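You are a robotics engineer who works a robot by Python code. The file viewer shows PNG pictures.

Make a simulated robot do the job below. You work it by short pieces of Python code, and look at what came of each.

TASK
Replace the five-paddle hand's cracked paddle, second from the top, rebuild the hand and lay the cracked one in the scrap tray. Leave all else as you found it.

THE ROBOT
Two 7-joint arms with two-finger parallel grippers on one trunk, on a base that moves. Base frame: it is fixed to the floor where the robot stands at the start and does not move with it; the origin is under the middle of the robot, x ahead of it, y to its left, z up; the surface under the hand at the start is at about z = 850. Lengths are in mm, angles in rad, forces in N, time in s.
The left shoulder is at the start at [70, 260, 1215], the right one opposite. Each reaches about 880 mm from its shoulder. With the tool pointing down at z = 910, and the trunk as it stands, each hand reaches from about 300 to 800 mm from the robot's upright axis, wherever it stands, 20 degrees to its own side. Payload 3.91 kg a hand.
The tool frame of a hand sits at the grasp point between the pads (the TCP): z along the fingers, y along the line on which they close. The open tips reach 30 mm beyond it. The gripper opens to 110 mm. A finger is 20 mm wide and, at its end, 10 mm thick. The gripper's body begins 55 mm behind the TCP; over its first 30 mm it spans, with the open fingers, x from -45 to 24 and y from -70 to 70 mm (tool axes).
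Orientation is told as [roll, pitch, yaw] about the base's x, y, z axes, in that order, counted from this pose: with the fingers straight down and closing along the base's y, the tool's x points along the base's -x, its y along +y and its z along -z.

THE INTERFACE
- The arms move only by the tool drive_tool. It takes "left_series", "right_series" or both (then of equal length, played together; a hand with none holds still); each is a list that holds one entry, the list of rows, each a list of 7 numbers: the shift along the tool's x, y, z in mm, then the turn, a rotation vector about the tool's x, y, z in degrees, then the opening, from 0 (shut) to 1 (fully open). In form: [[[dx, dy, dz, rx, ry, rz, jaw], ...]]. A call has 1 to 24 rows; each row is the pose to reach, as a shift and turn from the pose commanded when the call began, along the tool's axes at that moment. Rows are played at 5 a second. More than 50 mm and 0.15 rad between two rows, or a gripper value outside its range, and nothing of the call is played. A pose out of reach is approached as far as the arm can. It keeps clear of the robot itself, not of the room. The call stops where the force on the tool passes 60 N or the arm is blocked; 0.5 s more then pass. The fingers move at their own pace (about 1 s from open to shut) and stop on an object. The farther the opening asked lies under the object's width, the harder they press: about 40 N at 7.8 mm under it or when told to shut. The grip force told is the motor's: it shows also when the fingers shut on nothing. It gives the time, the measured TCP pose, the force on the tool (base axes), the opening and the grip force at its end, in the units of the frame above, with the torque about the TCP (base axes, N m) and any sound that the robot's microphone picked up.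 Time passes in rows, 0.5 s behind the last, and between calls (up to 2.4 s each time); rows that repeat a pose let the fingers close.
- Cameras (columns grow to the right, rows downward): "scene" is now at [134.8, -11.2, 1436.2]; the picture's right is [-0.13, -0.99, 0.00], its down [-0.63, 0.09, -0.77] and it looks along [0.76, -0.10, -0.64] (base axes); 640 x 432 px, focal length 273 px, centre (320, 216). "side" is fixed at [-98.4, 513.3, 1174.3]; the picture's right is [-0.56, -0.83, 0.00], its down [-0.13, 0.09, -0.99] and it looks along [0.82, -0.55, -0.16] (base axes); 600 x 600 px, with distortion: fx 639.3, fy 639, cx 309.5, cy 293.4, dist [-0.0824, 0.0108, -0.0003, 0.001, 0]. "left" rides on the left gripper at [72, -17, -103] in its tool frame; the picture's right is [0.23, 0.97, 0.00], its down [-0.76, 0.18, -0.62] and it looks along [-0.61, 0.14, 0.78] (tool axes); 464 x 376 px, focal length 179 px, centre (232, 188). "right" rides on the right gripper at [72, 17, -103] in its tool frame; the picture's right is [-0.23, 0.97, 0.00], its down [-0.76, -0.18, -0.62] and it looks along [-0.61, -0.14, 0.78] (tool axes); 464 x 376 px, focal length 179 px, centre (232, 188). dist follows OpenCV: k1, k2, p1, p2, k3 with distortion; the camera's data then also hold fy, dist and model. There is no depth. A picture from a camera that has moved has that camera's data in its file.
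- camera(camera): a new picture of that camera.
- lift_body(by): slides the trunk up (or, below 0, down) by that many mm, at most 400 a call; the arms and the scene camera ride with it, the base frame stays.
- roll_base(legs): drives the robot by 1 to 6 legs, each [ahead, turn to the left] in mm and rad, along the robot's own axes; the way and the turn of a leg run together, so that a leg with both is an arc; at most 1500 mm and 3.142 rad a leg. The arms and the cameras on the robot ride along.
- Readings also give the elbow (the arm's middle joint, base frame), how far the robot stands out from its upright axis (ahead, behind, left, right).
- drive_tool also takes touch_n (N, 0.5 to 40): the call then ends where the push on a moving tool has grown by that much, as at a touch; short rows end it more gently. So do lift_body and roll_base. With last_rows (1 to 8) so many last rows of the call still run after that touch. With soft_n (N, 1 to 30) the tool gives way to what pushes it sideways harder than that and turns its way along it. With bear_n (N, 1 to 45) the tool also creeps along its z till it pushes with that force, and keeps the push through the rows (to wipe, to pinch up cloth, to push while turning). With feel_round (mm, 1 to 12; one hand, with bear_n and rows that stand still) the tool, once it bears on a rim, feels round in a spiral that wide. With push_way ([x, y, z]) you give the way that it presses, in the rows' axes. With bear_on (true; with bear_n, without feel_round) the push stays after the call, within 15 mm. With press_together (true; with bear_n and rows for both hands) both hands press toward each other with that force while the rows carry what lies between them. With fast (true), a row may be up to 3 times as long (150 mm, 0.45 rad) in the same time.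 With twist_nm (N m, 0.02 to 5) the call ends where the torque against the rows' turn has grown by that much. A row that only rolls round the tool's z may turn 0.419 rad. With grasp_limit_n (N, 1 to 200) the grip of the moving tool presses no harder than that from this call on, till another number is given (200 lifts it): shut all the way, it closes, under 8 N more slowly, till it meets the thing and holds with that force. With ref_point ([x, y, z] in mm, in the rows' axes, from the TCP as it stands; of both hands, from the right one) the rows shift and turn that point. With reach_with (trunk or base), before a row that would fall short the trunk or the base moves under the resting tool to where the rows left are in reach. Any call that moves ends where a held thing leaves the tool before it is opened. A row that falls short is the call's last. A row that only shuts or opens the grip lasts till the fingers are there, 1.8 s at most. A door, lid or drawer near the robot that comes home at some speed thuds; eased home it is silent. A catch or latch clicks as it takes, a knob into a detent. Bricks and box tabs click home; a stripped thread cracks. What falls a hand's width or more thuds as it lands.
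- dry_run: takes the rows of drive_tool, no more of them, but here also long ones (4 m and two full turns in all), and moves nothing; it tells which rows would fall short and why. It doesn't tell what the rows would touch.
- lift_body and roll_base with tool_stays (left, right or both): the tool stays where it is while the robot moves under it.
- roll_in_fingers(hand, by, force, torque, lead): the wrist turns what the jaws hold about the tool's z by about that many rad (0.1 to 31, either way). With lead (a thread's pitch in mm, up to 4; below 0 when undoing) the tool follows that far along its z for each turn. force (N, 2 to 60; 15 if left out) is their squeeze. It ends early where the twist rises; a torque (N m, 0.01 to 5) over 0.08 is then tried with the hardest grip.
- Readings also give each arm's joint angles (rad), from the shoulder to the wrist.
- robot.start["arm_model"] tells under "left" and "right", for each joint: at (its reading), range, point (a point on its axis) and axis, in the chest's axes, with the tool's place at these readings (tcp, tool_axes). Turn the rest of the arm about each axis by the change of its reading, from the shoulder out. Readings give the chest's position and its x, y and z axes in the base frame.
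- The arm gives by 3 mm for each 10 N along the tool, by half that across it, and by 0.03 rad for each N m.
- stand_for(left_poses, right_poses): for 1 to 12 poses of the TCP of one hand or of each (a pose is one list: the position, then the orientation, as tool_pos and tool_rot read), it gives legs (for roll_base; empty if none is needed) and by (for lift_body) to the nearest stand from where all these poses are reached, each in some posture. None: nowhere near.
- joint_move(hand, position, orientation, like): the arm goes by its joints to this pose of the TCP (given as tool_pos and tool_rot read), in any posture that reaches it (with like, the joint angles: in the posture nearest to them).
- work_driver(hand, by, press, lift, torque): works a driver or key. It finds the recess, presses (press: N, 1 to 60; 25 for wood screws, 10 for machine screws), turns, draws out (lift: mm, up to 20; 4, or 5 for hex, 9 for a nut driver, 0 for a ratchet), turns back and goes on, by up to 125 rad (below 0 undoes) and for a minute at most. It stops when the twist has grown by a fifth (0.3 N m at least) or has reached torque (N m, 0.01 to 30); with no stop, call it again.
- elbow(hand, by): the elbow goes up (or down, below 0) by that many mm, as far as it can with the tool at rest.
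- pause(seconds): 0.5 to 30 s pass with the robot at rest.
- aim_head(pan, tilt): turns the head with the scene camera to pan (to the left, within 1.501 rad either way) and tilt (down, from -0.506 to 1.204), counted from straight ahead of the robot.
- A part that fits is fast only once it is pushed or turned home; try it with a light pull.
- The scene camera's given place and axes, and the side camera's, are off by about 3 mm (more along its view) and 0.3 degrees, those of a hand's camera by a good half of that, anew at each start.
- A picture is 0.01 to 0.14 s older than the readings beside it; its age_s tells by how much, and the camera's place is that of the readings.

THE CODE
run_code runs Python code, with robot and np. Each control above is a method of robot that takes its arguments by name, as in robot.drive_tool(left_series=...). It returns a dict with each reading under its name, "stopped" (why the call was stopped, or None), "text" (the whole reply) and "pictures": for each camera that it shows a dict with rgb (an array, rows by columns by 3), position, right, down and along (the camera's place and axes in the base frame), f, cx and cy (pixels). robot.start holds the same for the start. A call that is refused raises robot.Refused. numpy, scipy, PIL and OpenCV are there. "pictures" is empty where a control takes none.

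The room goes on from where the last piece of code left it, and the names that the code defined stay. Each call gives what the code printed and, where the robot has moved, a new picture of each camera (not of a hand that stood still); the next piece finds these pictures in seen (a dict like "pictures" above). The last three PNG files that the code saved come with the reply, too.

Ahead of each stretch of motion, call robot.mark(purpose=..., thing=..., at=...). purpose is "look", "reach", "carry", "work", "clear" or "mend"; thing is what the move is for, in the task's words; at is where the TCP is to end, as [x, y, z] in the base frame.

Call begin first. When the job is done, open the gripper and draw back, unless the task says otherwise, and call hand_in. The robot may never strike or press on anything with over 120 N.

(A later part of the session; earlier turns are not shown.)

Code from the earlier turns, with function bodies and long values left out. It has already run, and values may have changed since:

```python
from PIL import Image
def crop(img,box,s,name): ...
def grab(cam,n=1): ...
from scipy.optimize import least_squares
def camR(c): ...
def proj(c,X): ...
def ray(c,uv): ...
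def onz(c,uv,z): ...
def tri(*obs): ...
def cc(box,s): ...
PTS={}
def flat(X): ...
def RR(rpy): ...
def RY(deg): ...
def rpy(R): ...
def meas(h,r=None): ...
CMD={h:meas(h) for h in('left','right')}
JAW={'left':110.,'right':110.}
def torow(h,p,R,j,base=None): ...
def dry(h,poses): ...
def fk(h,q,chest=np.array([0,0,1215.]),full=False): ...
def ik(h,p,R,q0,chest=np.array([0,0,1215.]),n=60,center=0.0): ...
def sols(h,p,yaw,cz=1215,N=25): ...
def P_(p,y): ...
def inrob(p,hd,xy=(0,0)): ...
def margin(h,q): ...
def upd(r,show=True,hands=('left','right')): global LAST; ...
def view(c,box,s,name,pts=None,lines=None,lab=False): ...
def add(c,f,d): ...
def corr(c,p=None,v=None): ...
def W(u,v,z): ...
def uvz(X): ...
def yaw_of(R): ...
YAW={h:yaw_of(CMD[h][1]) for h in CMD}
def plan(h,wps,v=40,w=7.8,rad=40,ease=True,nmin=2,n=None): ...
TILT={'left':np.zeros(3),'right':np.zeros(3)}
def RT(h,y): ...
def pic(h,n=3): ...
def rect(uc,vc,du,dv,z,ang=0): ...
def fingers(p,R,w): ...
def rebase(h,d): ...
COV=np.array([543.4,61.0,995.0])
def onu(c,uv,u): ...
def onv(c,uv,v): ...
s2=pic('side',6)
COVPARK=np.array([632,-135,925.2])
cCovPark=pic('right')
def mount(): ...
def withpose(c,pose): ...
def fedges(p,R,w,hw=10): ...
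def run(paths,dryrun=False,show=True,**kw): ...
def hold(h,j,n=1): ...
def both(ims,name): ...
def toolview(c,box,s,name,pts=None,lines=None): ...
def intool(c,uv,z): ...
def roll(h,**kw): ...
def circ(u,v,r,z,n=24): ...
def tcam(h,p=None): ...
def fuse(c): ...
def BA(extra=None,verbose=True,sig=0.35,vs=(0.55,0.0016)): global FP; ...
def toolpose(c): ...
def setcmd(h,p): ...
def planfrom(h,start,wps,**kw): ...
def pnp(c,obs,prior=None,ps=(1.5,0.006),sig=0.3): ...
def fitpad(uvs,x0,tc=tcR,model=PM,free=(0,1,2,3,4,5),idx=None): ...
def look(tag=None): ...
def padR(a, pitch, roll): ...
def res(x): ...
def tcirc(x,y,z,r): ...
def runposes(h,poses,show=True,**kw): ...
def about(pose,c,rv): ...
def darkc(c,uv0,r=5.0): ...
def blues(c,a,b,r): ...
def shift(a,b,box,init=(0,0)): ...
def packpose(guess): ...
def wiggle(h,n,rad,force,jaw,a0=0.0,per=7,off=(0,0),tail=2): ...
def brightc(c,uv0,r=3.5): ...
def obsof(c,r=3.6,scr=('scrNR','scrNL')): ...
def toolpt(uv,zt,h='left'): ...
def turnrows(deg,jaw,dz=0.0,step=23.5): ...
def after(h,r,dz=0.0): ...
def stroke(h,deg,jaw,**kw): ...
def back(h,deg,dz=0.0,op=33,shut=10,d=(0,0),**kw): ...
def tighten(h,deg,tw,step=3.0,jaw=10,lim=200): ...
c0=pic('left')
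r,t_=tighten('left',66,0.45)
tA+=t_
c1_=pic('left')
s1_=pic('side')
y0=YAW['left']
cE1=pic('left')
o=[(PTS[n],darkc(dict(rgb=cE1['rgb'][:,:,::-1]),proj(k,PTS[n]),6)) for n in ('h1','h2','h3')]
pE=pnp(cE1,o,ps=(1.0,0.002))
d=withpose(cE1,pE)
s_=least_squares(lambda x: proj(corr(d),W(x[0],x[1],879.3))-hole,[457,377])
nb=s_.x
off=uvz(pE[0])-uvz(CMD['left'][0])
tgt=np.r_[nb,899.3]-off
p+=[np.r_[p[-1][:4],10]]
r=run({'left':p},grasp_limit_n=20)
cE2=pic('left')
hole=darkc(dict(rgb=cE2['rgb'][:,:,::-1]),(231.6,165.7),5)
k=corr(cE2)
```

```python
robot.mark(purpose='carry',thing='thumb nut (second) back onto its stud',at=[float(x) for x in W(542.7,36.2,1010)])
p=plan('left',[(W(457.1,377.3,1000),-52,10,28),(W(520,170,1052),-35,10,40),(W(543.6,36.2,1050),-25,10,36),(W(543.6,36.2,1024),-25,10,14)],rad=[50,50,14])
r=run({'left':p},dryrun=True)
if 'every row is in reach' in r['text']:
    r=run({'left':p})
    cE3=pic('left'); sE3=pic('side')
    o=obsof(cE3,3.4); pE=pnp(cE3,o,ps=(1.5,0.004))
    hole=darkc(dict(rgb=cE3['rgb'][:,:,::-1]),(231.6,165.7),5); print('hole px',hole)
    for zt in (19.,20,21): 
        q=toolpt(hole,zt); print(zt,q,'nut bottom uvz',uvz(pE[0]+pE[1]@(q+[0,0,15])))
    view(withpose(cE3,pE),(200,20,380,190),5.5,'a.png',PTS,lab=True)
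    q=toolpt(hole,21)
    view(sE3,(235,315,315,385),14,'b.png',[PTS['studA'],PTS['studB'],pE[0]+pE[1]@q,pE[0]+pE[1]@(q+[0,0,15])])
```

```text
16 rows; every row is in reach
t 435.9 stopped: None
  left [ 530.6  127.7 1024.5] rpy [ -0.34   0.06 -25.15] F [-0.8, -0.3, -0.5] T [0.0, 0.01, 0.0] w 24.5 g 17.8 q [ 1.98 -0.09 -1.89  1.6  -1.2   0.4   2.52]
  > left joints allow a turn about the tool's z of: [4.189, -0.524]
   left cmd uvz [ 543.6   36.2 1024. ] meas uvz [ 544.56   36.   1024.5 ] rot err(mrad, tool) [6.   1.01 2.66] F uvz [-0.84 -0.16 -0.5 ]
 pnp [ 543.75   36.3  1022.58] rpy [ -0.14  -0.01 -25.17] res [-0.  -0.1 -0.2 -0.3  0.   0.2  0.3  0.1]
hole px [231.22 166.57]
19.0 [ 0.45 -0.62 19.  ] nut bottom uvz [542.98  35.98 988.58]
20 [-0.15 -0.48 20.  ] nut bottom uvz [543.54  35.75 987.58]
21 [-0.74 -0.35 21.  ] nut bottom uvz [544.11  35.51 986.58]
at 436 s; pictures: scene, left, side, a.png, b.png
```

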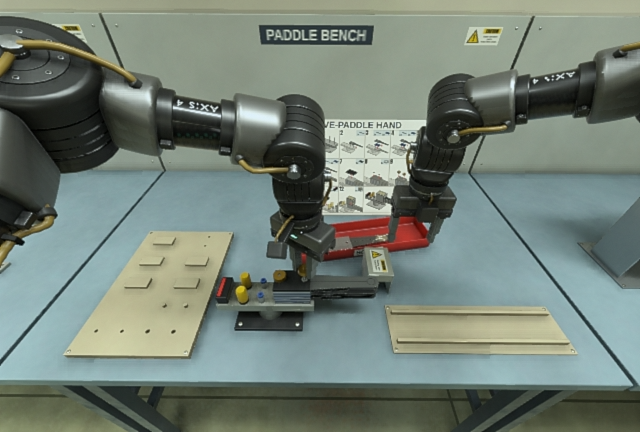

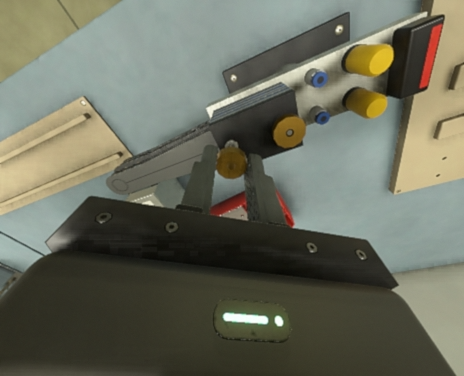

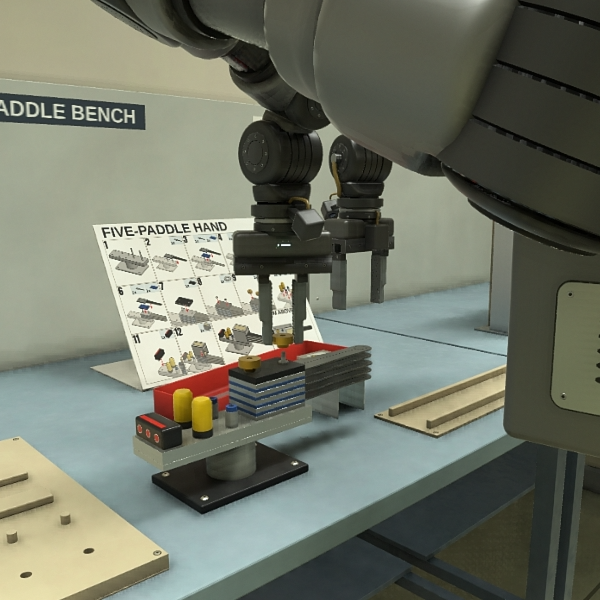

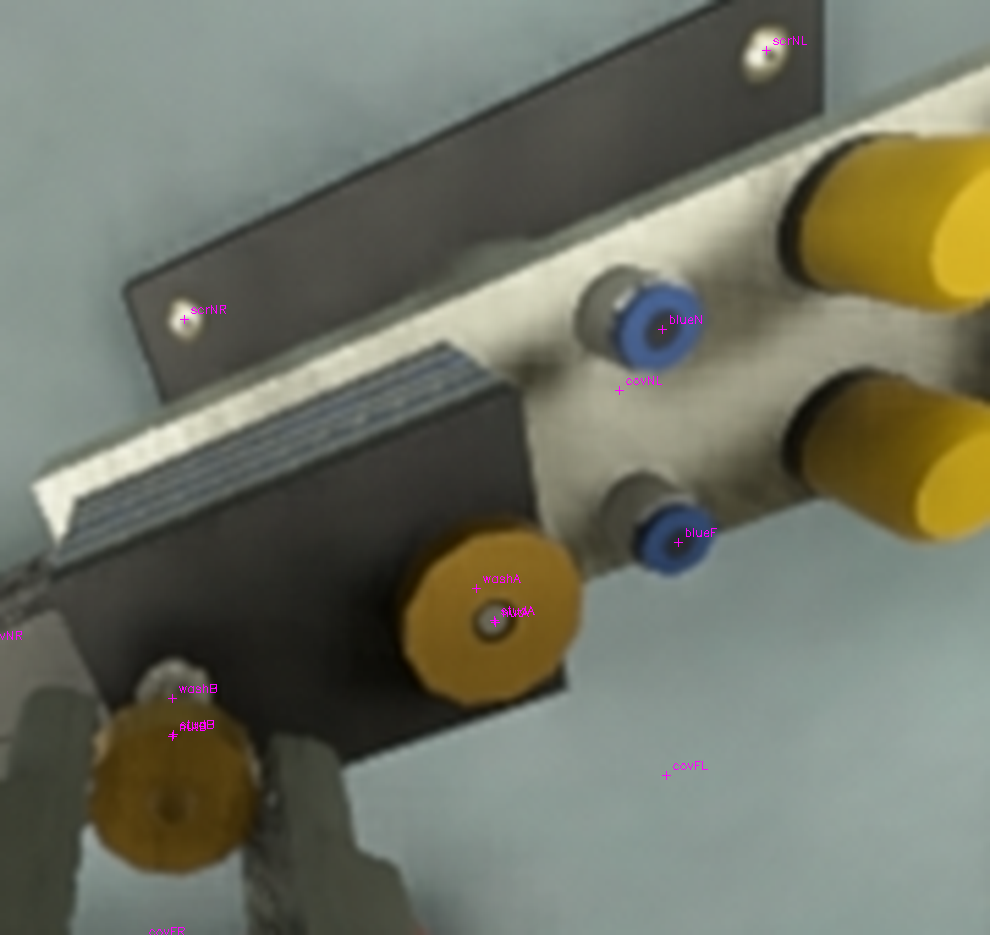

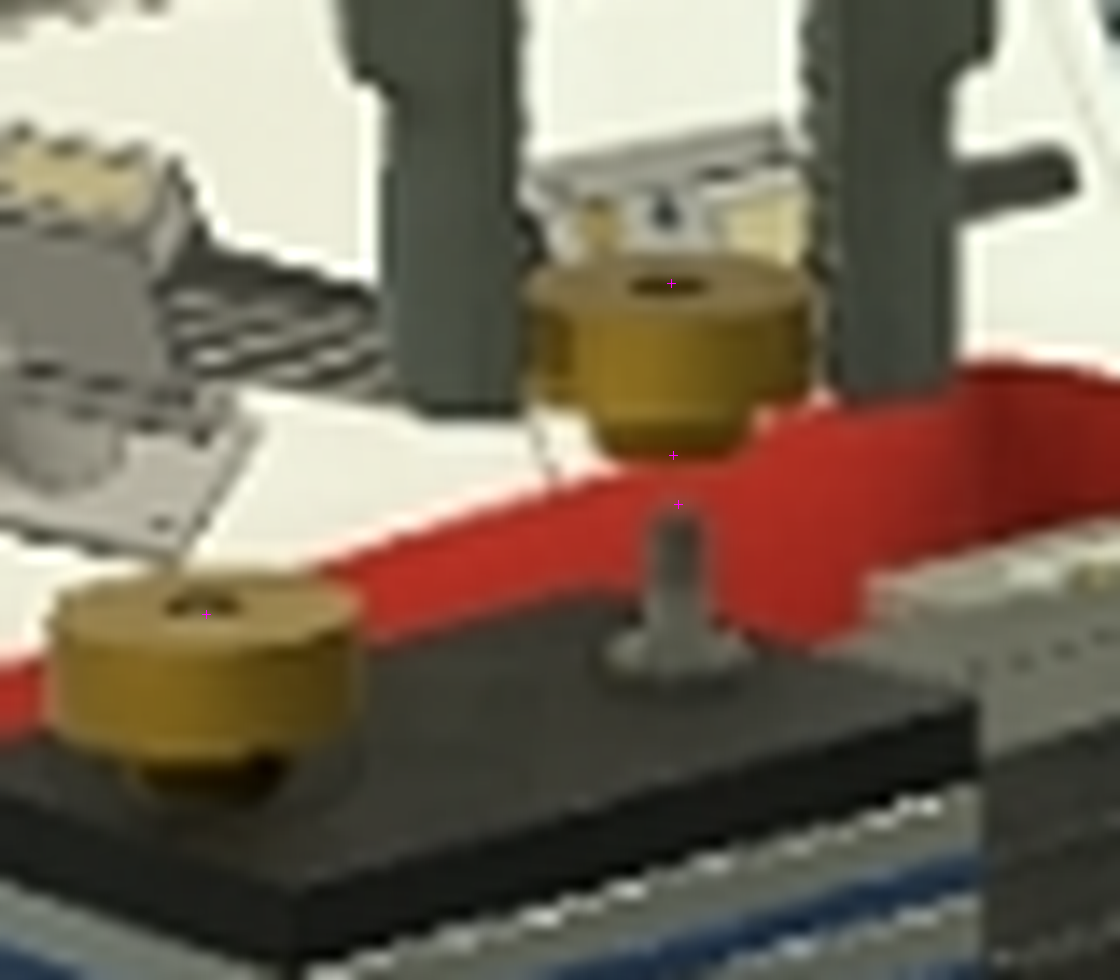

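```python
robot.mark(purpose='carry',thing='thumb nut (second) onto its stud',at=[float(x) for x in W(542.7,36.4,1009)])
p=plan('left',[(W(542.3,36.8,1021.5),-25,10,2.5),(W(542.3,36.8,1008.5),-25,10,2.5)],rad=1.0,ease=False)
r=run({'left':p},touch_n=3)
cE4=pic('left'); sE4=pic('side')
pE=pnp(cE4,obsof(cE4,3.6),ps=(1.5,0.004))
if pE[0][2]>1012 and np.linalg.norm((uvz(pE[0])-[542.6,36.5,0])[:2])<1.2:
    robot.mark(purpose='work',thing='thumb nut (second): ease it down its stud to the thread',at=[float(x) for x in W(542.7,36.4,1009)])
    e=np.clip((np.array([542.6,36.6,0])-uvz(pE[0]))[:2],-0.6,0.6)
    r=wiggle('left',10,0.5,4,10,off=tuple(e))
    cE4=pic('left'); sE4=pic('side'); pE=pnp(cE4,obsof(cE4,3.6),ps=(1.5,0.004))
view(sE4,(235,325,315,385),14,'b.png')
print(robot.dry_run(left_series=[turnrows(260,10)])['text'])
```

```text
t 438.0 stopped: stopped in row 7 (left hand): the force on the tool changed by as much as was asked; the commanded pose now lies on the row's line, as far along as the tool got
  left [ 528.1  128.4 1010.1] rpy [ -0.34  -0.06 -25.15] F [0.0, -0.2, 0.2] T [0.06, -0.03, 0.04] w 24.7 g 17.0 q [ 1.95 -0.09 -1.9   1.61 -1.19  0.37  2.52]
  > left joints allow a turn about the tool's z of: [4.189, -0.524]
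  > stopped in row 7 (left hand): the force on the tool changed by as much as was asked; the commanded pose now lies on the row's line, as far along as the tool got
   left cmd uvz [ 542.3    36.8  1010.11] meas uvz [ 542.22   37.11 1010.1 ] rot err(mrad, tool) [ 6.   -0.99  2.67] F uvz [-0.03 -0.2   0.2 ]
 pnp [ 541.99   36.82 1008.52] rpy [ -0.08  -0.06 -25.21] res [-0.  -0.1 -0.3 -0.2  0.   0.2  0.4  0.1]
every row is in reach
at 438 s; pictures: scene, left, side, b.png
```

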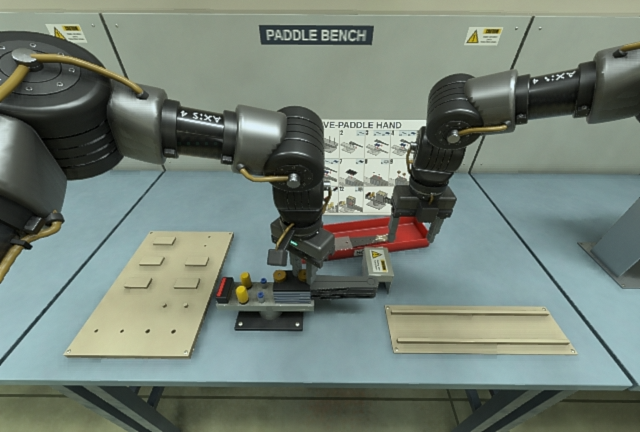

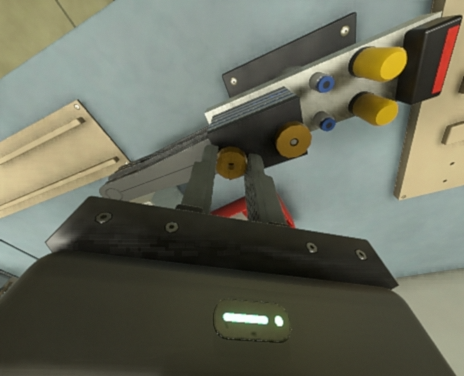

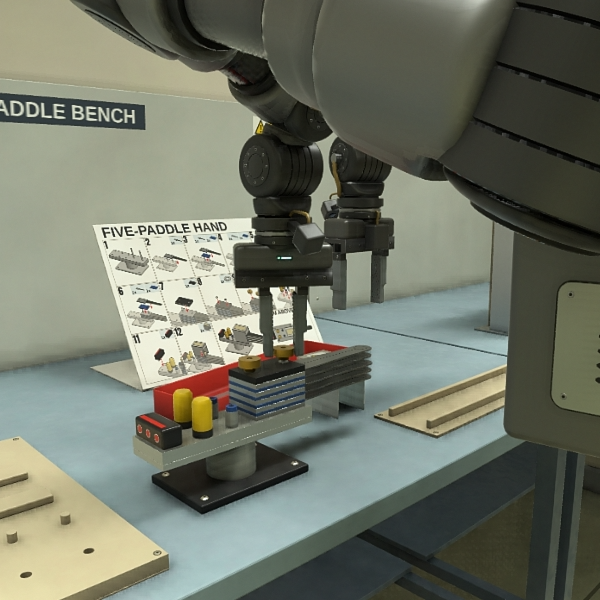

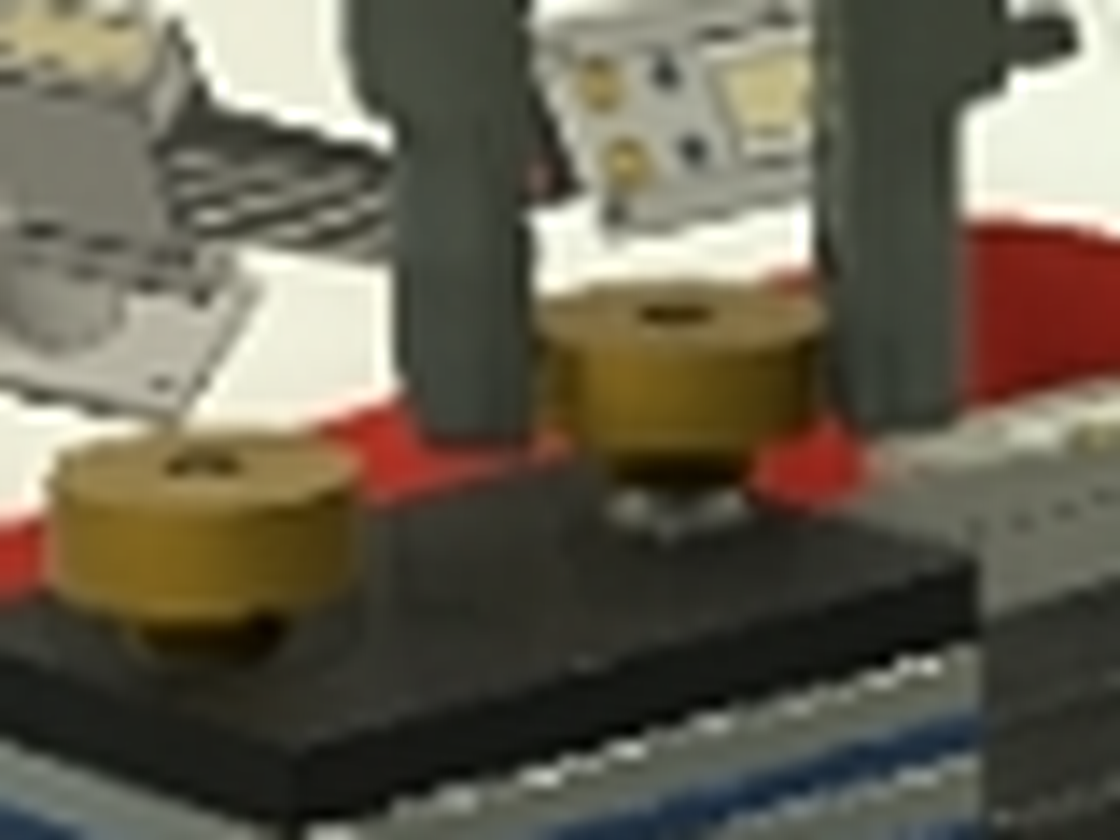

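```python
robot.mark(purpose='work',thing='thumb nut (second): screw it down',at=[float(x) for x in W(542.7,36.4,1004)])
rows=[[0,0,1.4,0,0,0,10/110.]]+turnrows(233,10,dz=1.4)
r=robot.drive_tool(left_series=[rows],twist_nm=0.15); upd(r,hands=['left'])
tB=0
if not r['stopped']:
    YAW['left']-=233; CMD['left']=(CMD['left'][0]+W(0,0,-1.4),RT('left',YAW['left'])); tB=233
    print('F uvz',uvz(r['left_wrist_force']))
    r=back('left',248,0.0)
    cE5=pic('left'); sE5=pic('side'); pE=pnp(cE5,obsof(cE5,3.6),ps=(1.5,0.004))
    if not r['stopped'] and np.linalg.norm(r['left_wrist_force'])<8:
        r,t_=stroke('left',248,10,twist_nm=0.15); tB+=t_; print('total',tB)
    both([view(x,(258,330,308,380),10,None) for x in (sE4,sE5,s2)],'a.png')
```

```text
t 440.9 stopped: None
  left [ 528.8  128.2 1008.7] rpy [ -0.06  -0.11 102.04] F [-1.3, -0.2, -3.3] T [0.02, 0.01, -0.04] w 23.6 g 20.2 q [ 2.13 -0.17 -2.17  1.66 -0.83  0.49 -1.4 ]
  > left joints allow a turn about the tool's z of: [1.745, -4.538]
F uvz [-1.32  0.02 -3.3 ]
t 445.1 stopped: None
  left [ 527.4  128.3 1007.8] rpy [ -0.11   0.11 -10.2 ] F [-0.8, 0.7, 0.7] T [0.02, -0.03, 0.03] w 25.1 g 18.7 q [ 1.91 -0.08 -1.83  1.59 -1.27  0.33  2.76]
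  > left joints allow a turn about the tool's z of: [4.712, -0.175]
   uvz [ 541.51   37.13 1007.8 ] F uvz [-0.67  0.83  0.7 ]
 pnp [ 541.69   37.   1006.44] rpy [  0.09   0.01 -10.2 ] res [-0.  -0.1 -0.2 -0.2 -0.1  0.2  0.3  0.2]
t 448.0 stopped: None
  left [ 528.9  126.9 1007.1] rpy [ -0.23  -0.06 101.41] F [2.3, -1.3, 0.6] T [-0.06, -0.05, 0.02] w 25.1 g 18.3 q [ 2.14 -0.17 -2.19  1.67 -0.81  0.49 -1.4 ]
  > left joints allow a turn about the tool's z of: [1.745, -4.538]
   turned 248.0 uvz [ 542.75   35.5  1007.1 ] F uvz [ 2.05 -1.67  0.6 ]
total 481.0
at 448 s; pictures: scene, left, side, a.png
```

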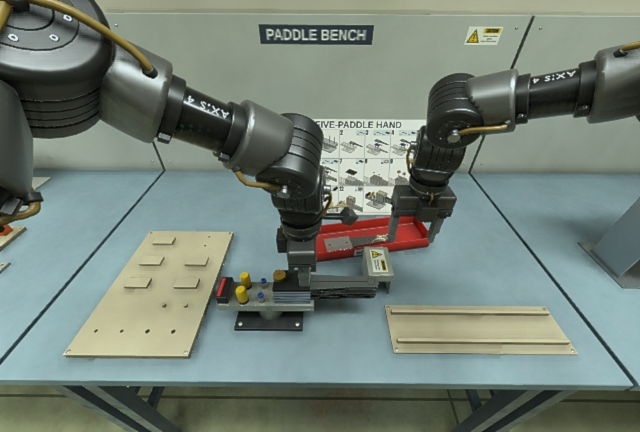

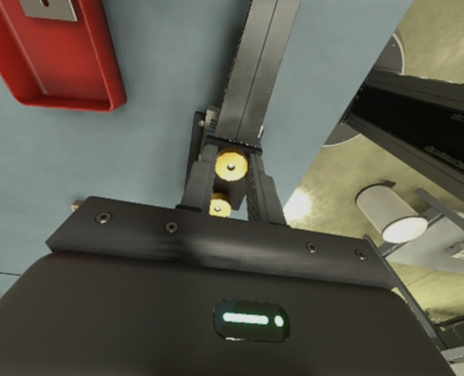

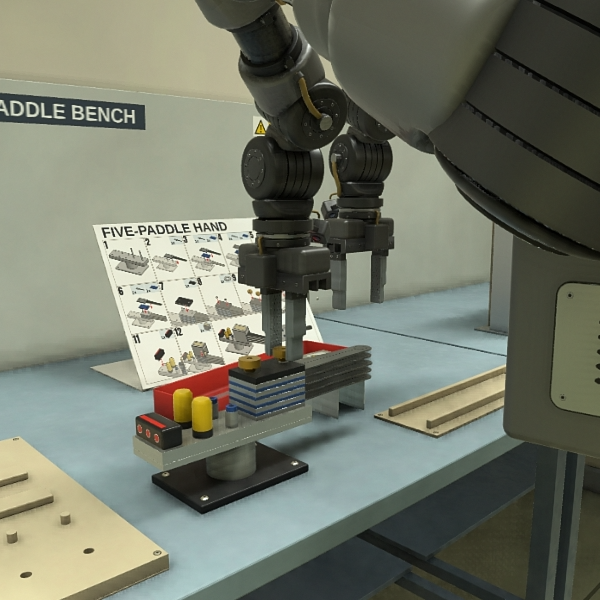

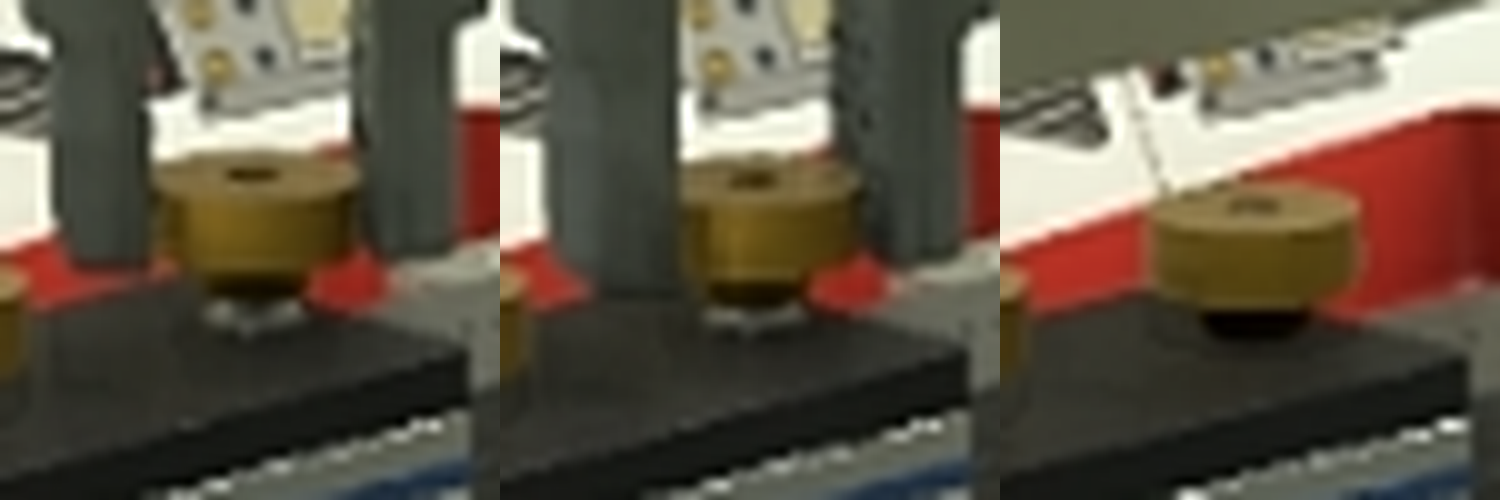

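```python
sB_=[]
for i in range(4):
    r=back('left',248,0.55,d=(0.3,-0.2) if i==0 else (0,0))
    sB_.append(pic('side'))
    if r['stopped'] or np.linalg.norm(r['left_wrist_force'])>9: break
    r,t_=stroke('left',248,10,twist_nm=0.15); tB+=t_; print('total',tB)
    if r['stopped']: break
sB_.append(pic('side'))
ims=[view(x,(258,330,308,380),8,None) for x in sB_+[s2]]
while len(ims)<6: ims.append(ims[-1])
Image.fromarray(np.vstack([np.hstack(ims[:3]),np.hstack(ims[3:6])])).save('a.png')
```

```text
t 452.3 stopped: None
  left [ 527.9  128.2 1007.5] rpy [-0.11 -0.17 -9.97] F [0.0, -0.3, 0.3] T [0.08, 0.03, 0.0] w 23.5 g 18.7 q [ 1.93 -0.09 -1.88  1.6  -1.22  0.35  2.78]
  > left joints allow a turn about the tool's z of: [4.363, -0.175]
   uvz [ 541.99   36.95 1007.5 ] F uvz [-0.05 -0.3   0.3 ]
t 455.6 stopped: None
  left [ 529.3  129.7 1006.8] rpy [  0.17   0.   101.64] F [-1.8, 0.6, -0.2] T [0.01, -0.03, -0.02] w 23.4 g 18.1 q [ 2.13 -0.17 -2.18  1.66 -0.82  0.49 -1.4 ]
  > left joints allow a turn about the tool's z of: [1.745, -4.538]
   turned 248.0 uvz [ 543.62   38.19 1006.8 ] F uvz [-1.67  0.9  -0.2 ]
total 729.0
t 460.8 stopped: None
  left [ 527.9  128.5 1008.5] rpy [-0.06  0.   -9.85] F [-0.3, 1.6, 3.0] T [0.03, 0.0, 0.01] w 25.3 g 18.5 q [ 1.9  -0.08 -1.82  1.59 -1.29  0.32  2.76]
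  > left joints allow a turn about the tool's z of: [4.712, -0.175]
   uvz [ 542.04   37.24 1008.5 ] F uvz [-0.02  1.63  3.  ]
t 463.6 stopped: None
  left [ 527.2  127.6 1007.5] rpy [ -0.06   0.17 101.7 ] F [2.8, 0.6, 0.6] T [-0.02, -0.06, 0.03] w 25.3 g 18.5 q [ 2.13 -0.16 -2.18  1.67 -0.82  0.48 -1.4 ]
  > left joints allow a turn about the tool's z of: [1.745, -4.538]
   turned 248.0 uvz [ 541.19   36.48 1007.5 ] F uvz [2.86 0.12 0.6 ]
total 977.0
t 467.9 stopped: None
  left [ 526.8  127.4 1007.6] rpy [  0.17  -0.11 -10.37] F [-0.1, 0.9, 0.1] T [0.03, 0.01, 0.02] w 23.5 g 18.9 q [ 1.93 -0.09 -1.88  1.6  -1.22  0.35  2.78]
  > left joints allow a turn about the tool's z of: [4.363, -0.175]
   uvz [ 540.77   36.35 1007.6 ] F uvz [0.05 0.9  0.1 ]
t 470.8 stopped: None
  left [ 529.2  127.7 1006.9] rpy [ -0.11   0.06 101.7 ] F [0.7, -2.1, -0.5] T [-0.05, 0.02, 0.06] w 23.3 g 18.0 q [ 2.13 -0.17 -2.18  1.67 -0.82  0.48 -1.4 ]
  > left joints allow a turn about the tool's z of: [1.745, -4.538]
   turned 248.0 uvz [ 543.18   36.24 1006.9 ] F uvz [ 0.33 -2.19 -0.5 ]
total 1225.0
t 475.0 stopped: None
  left [ 528.9  128.2 1006.5] rpy [ -0.06  -0.11 -10.03] F [-0.6, -0.2, 0.2] T [0.01, 0.04, 0.03] w 25.0 g 18.8 q [ 1.9  -0.08 -1.83  1.59 -1.28  0.32  2.76]
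  > left joints allow a turn about the tool's z of: [4.712, -0.175]
   uvz [ 542.97   36.78 1006.5 ] F uvz [-0.63 -0.1   0.2 ]
t 480.1 stopped: stopped in row 12 (left hand): the torque grew by the amount asked; the commanded pose is now the measured one
  left [ 529.6  128.  1005.3] rpy [ -0.4    0.   119.18] F [2.7, 0.2, -0.2] T [-0.01, 0.0, -0.04] w 23.7 g 19.8 q [ 2.12 -0.17 -2.17  1.66 -0.84  0.47 -1.1 ]
  > left joints allow a turn about the tool's z of: [2.094, -4.189]
  > stopped in row 12 (left hand): the torque grew by the amount asked; the commanded pose is now the measured one
   turned 230.8 uvz [ 543.63   36.46 1005.3 ] F uvz [ 2.69 -0.26 -0.2 ]
total 1455.8247786127888
at 480 s; pictures: scene, left, side, a.png
```

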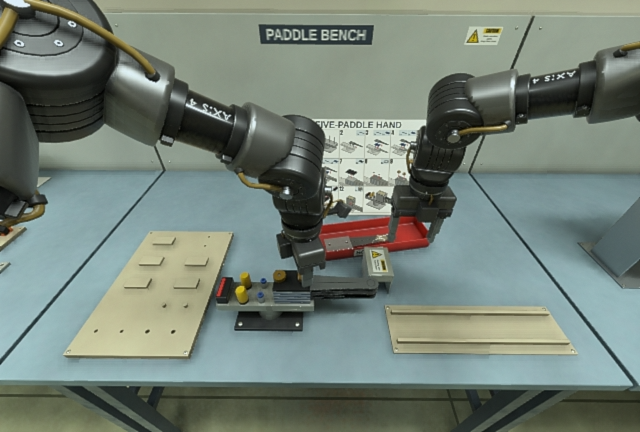

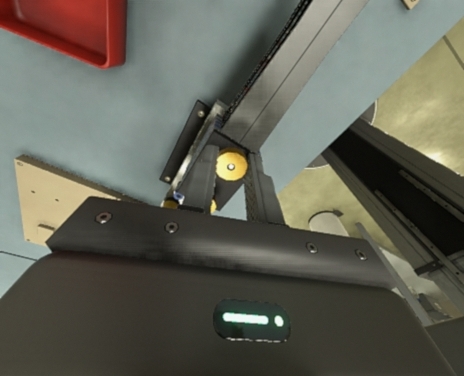

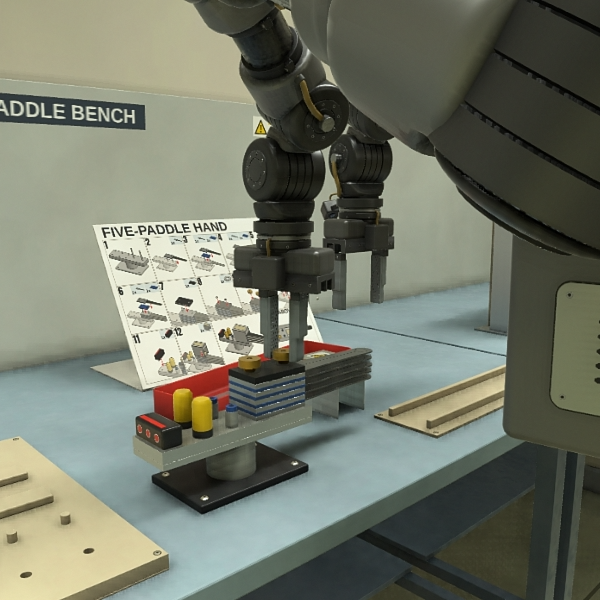

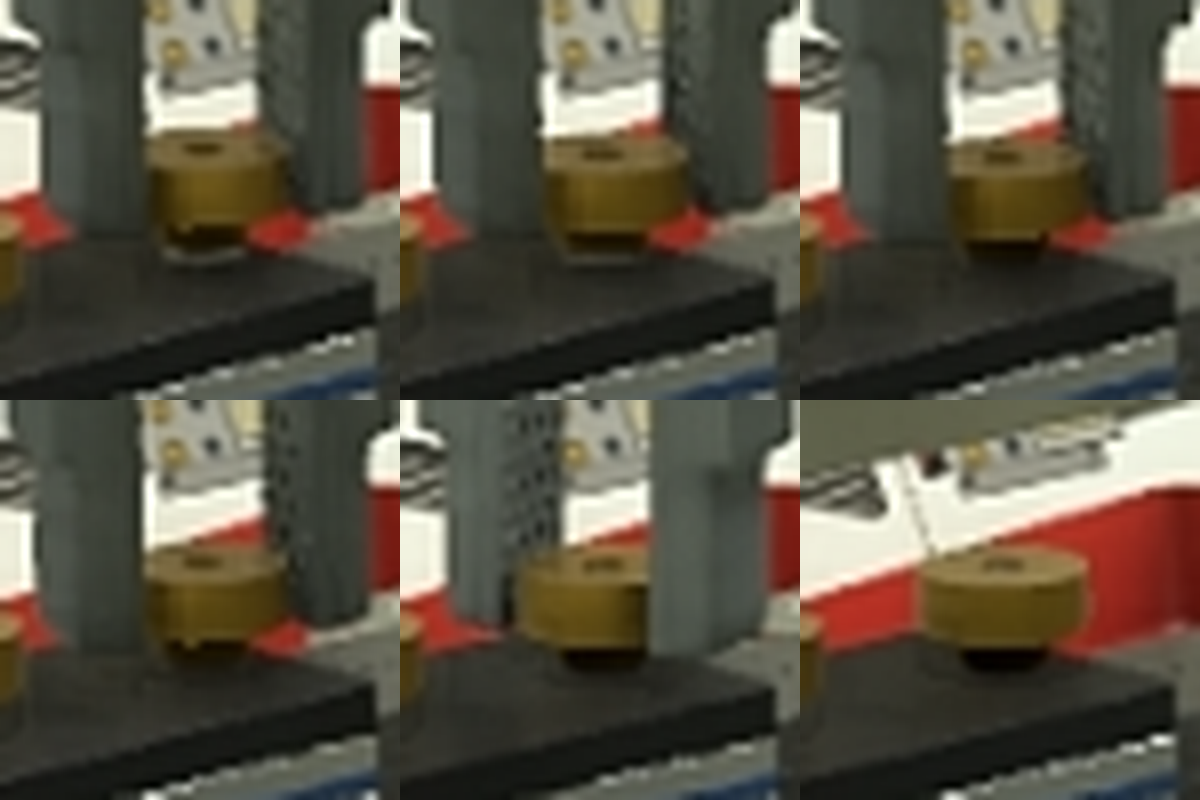

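```python
CMD['left']=(W(542.9,36.5,1005.3),CMD['left'][1])
robot.mark(purpose='work',thing='thumb nut (second): tighten',at=[float(x) for x in W(542.7,36.4,1005)])
r,t_=tighten('left',30,0.45); tB+=t_
c1_=pic('left'); s1_=pic('side')
both([view(x,(222,340,382,425),5,None) for x in (s1_,s2)],'b.png')
both([view(x,(0,0,464,376),1.8,None) for x in (cCovPark,pic('right'))],'a.png')
for n in ['cCov','c2','cCovPark']:
    x=globals()[n]; print(n,x['name'],uvz(x['meas'][0]),uvz(x['cmd'][0]),np.degrees(rpy(x['meas'][1])))
print(uvz(CMD['right'][0]),TILT, COVPARK if 'COVPARK' in globals() else None, COV if 'COV' in globals() else None)
```

```text
t 481.2 stopped: stopped in row 3 (left hand): the torque grew by the amount asked; the commanded pose is now the measured one
  left [ 529.6  128.2 1005.3] rpy [ -0.34   0.   118.14] F [-0.8, 0.2, 0.1] T [-0.01, 0.07, -0.04] w 23.3 g 39.5 q [ 2.12 -0.17 -2.17  1.66 -0.84  0.48 -1.12]
  > left joints allow a turn about the tool's z of: [1.92, -4.189]
  > stopped in row 3 (left hand): the torque grew by the amount asked; the commanded pose is now the measured one
   turned 1.0 uvz [ 543.66   36.66 1005.3 ] F uvz [-0.75  0.33  0.1 ]
cCov right [543.36  62.08 994.1 ] [543.4  61.  995. ] [ -0.17  -0.17 -80.33]
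c2 right [ 542.75   62.08 1087.7 ] [ 543.4   61.  1088. ] [ -0.17  -0.17 -80.33]
cCovPark right [ 633.3  -135.51  924.7 ] [ 632.  -135.   925.2] [   0.     -0.06 -170.45]
[ 632. -195. 1030.] {'left': array([0., 0., 0.]), 'right': array([0., 0., 0.])} [ 632.  -135.   925.2] [543.4  61.  995. ]
at 481 s; pictures: scene, side, b.png, a.png
```

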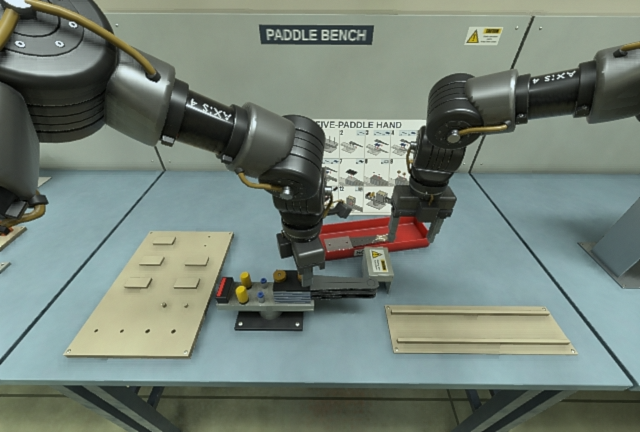

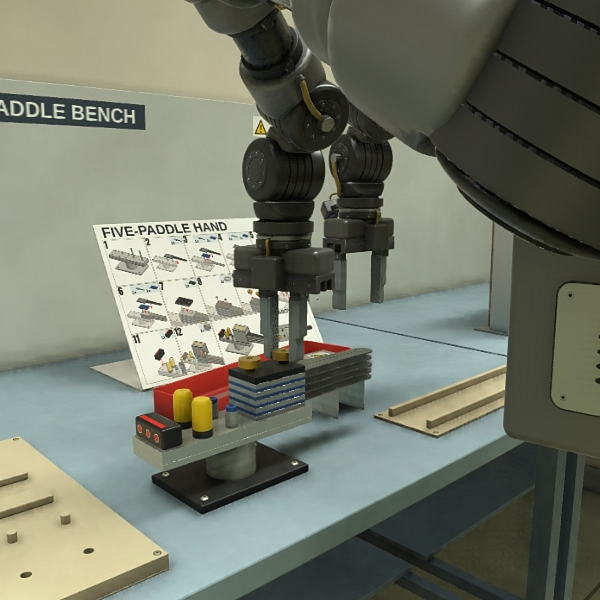

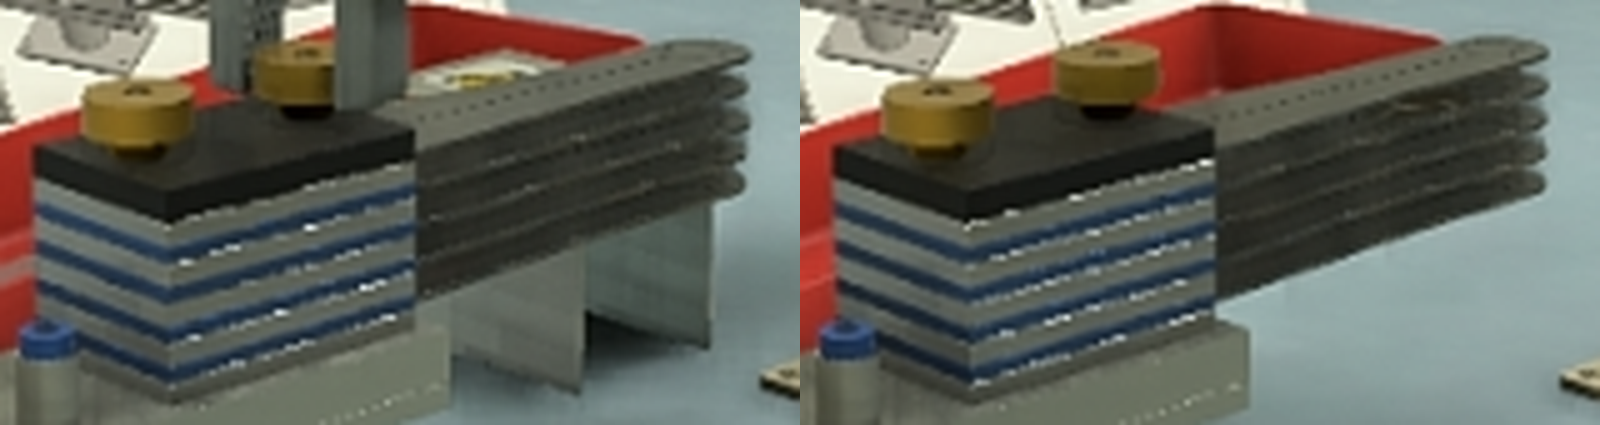

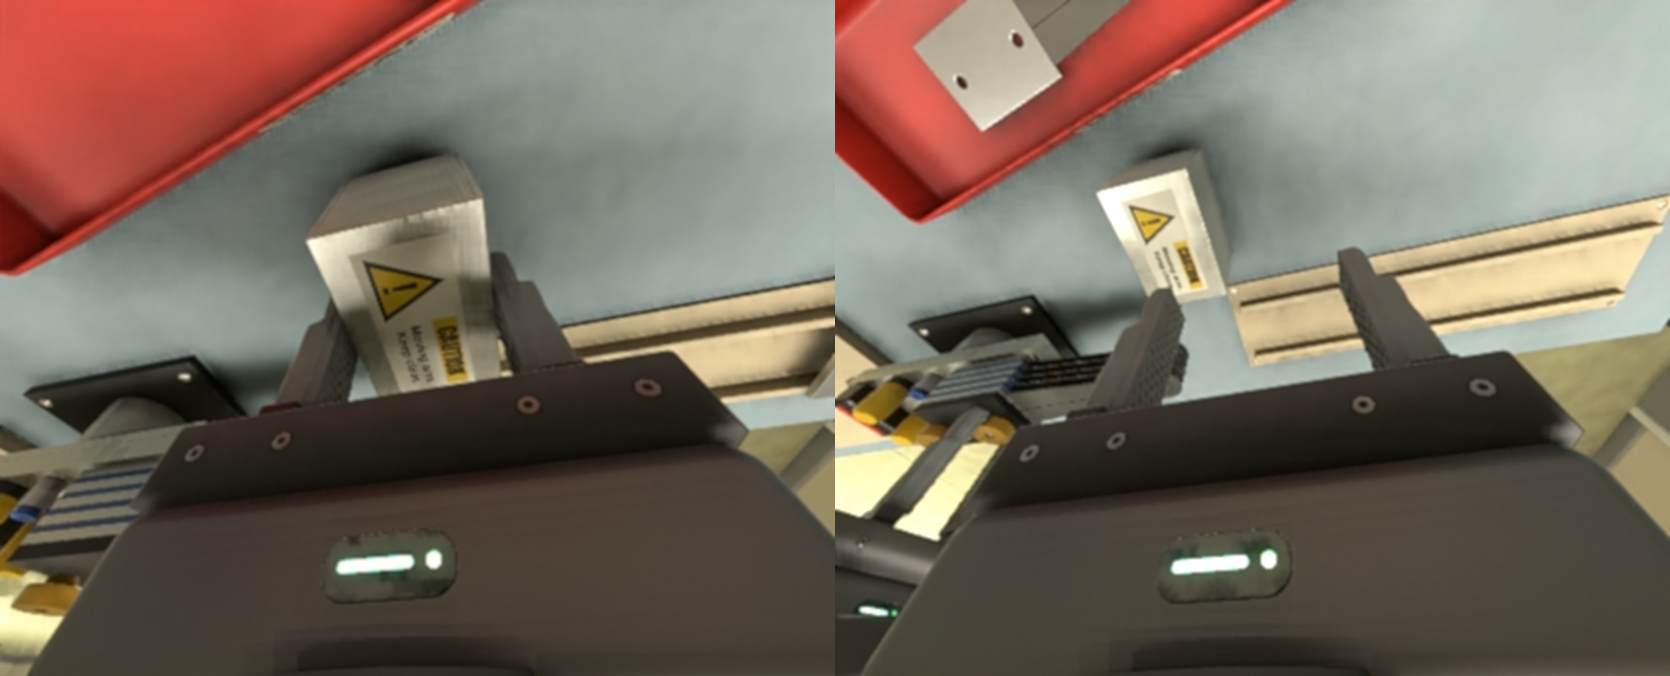

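```python
for x in (s1_,):
    print('nut A shift px',shift(s2,x,(237,354,262,372)))
robot.mark(purpose='clear',thing='thumb nut (second); right hand goes for the cover',at=[float(x) for x in W(460,370,1060)])
y0=YAW['left']; print(y0)
pl=hold('left',38,1)
pl+=planfrom('left',pl[-1],[(W(542.9,36.5,1045),y0+8,42,22),(W(520,160,1065),-175,70,30),(W(460,370,1060),-110,90,30)],rad=[18,60])
pr=[np.r_[CMD['right'][0],YAW['right'],76]]*8
pr+=plan('right',[(W(632,-135,1005),-170.25,78,18),(W(632,-135,972),-170.25,78,12)],rad=25)
print(len(pl),len(pr))
r=run({'left':pl,'right':pr},dryrun=True)
if 'every row is in reach' in r['text']:
    r=run({'left':pl,'right':pr})
    cF1=pic('right'); sF1=pic('side')
    both([view(x,(100,40,350,260),3.5,None) for x in (cCovPark,cF1)],'a.png')
    both([view(x,(222,340,382,425),5,None) for x in (sF1,s2)],'b.png')
    print('nuts shift px',shift(s2,sF1,(237,354,262,372)),shift(s2,sF1,(272,347,295,360)))
```

```text
nut A shift px (array([ 0.02, -0.01]), 0.997)
-241.85610264402425
20 16
20 rows; every row is in reach
t 485.8 stopped: None
  left [ 389.   443.6 1061.9] rpy [   0.63    0.   -109.84] F [-0.6, -0.3, -0.1] T [-0.02, 0.0, 0.0] w 89.3 g 0.1 q [ 2.29  0.76 -2.21  2.16 -1.2   0.36  0.65]
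  right [644.9 -25.8 971.8] rpy [  -0.17   -0.23 -170.34] F [-0.5, -0.5, 0.5] T [-0.03, 0.0, 0.0] w 77.5 g 0.1 q [ 1.97  0.41 -2.17  1.73 -1.08  0.29 -0.14]
  > left joints allow a turn about the tool's z of: [3.665, -2.269]
  > right joints allow a turn about the tool's z of: [3.142, -2.967]
   left cmd uvz [ 460.  370. 1060.] meas uvz [ 458.5   371.32 1061.9 ] rot err(mrad, tool) [-11.     0.02  -2.86] F uvz [-0.64 -0.19 -0.1 ]
   right cmd uvz [ 632. -135.  972.] meas uvz [ 631.22 -134.64  971.8 ] rot err(mrad, tool) [ 3.   -4.    1.58] F uvz [-0.58 -0.41  0.5 ]
nuts shift px (array([-0.03,  0.04]), 0.982) (array([-0.17, -0.03]), 0.977)
at 486 s; pictures: scene, right, left, side, a.png, b.png
```

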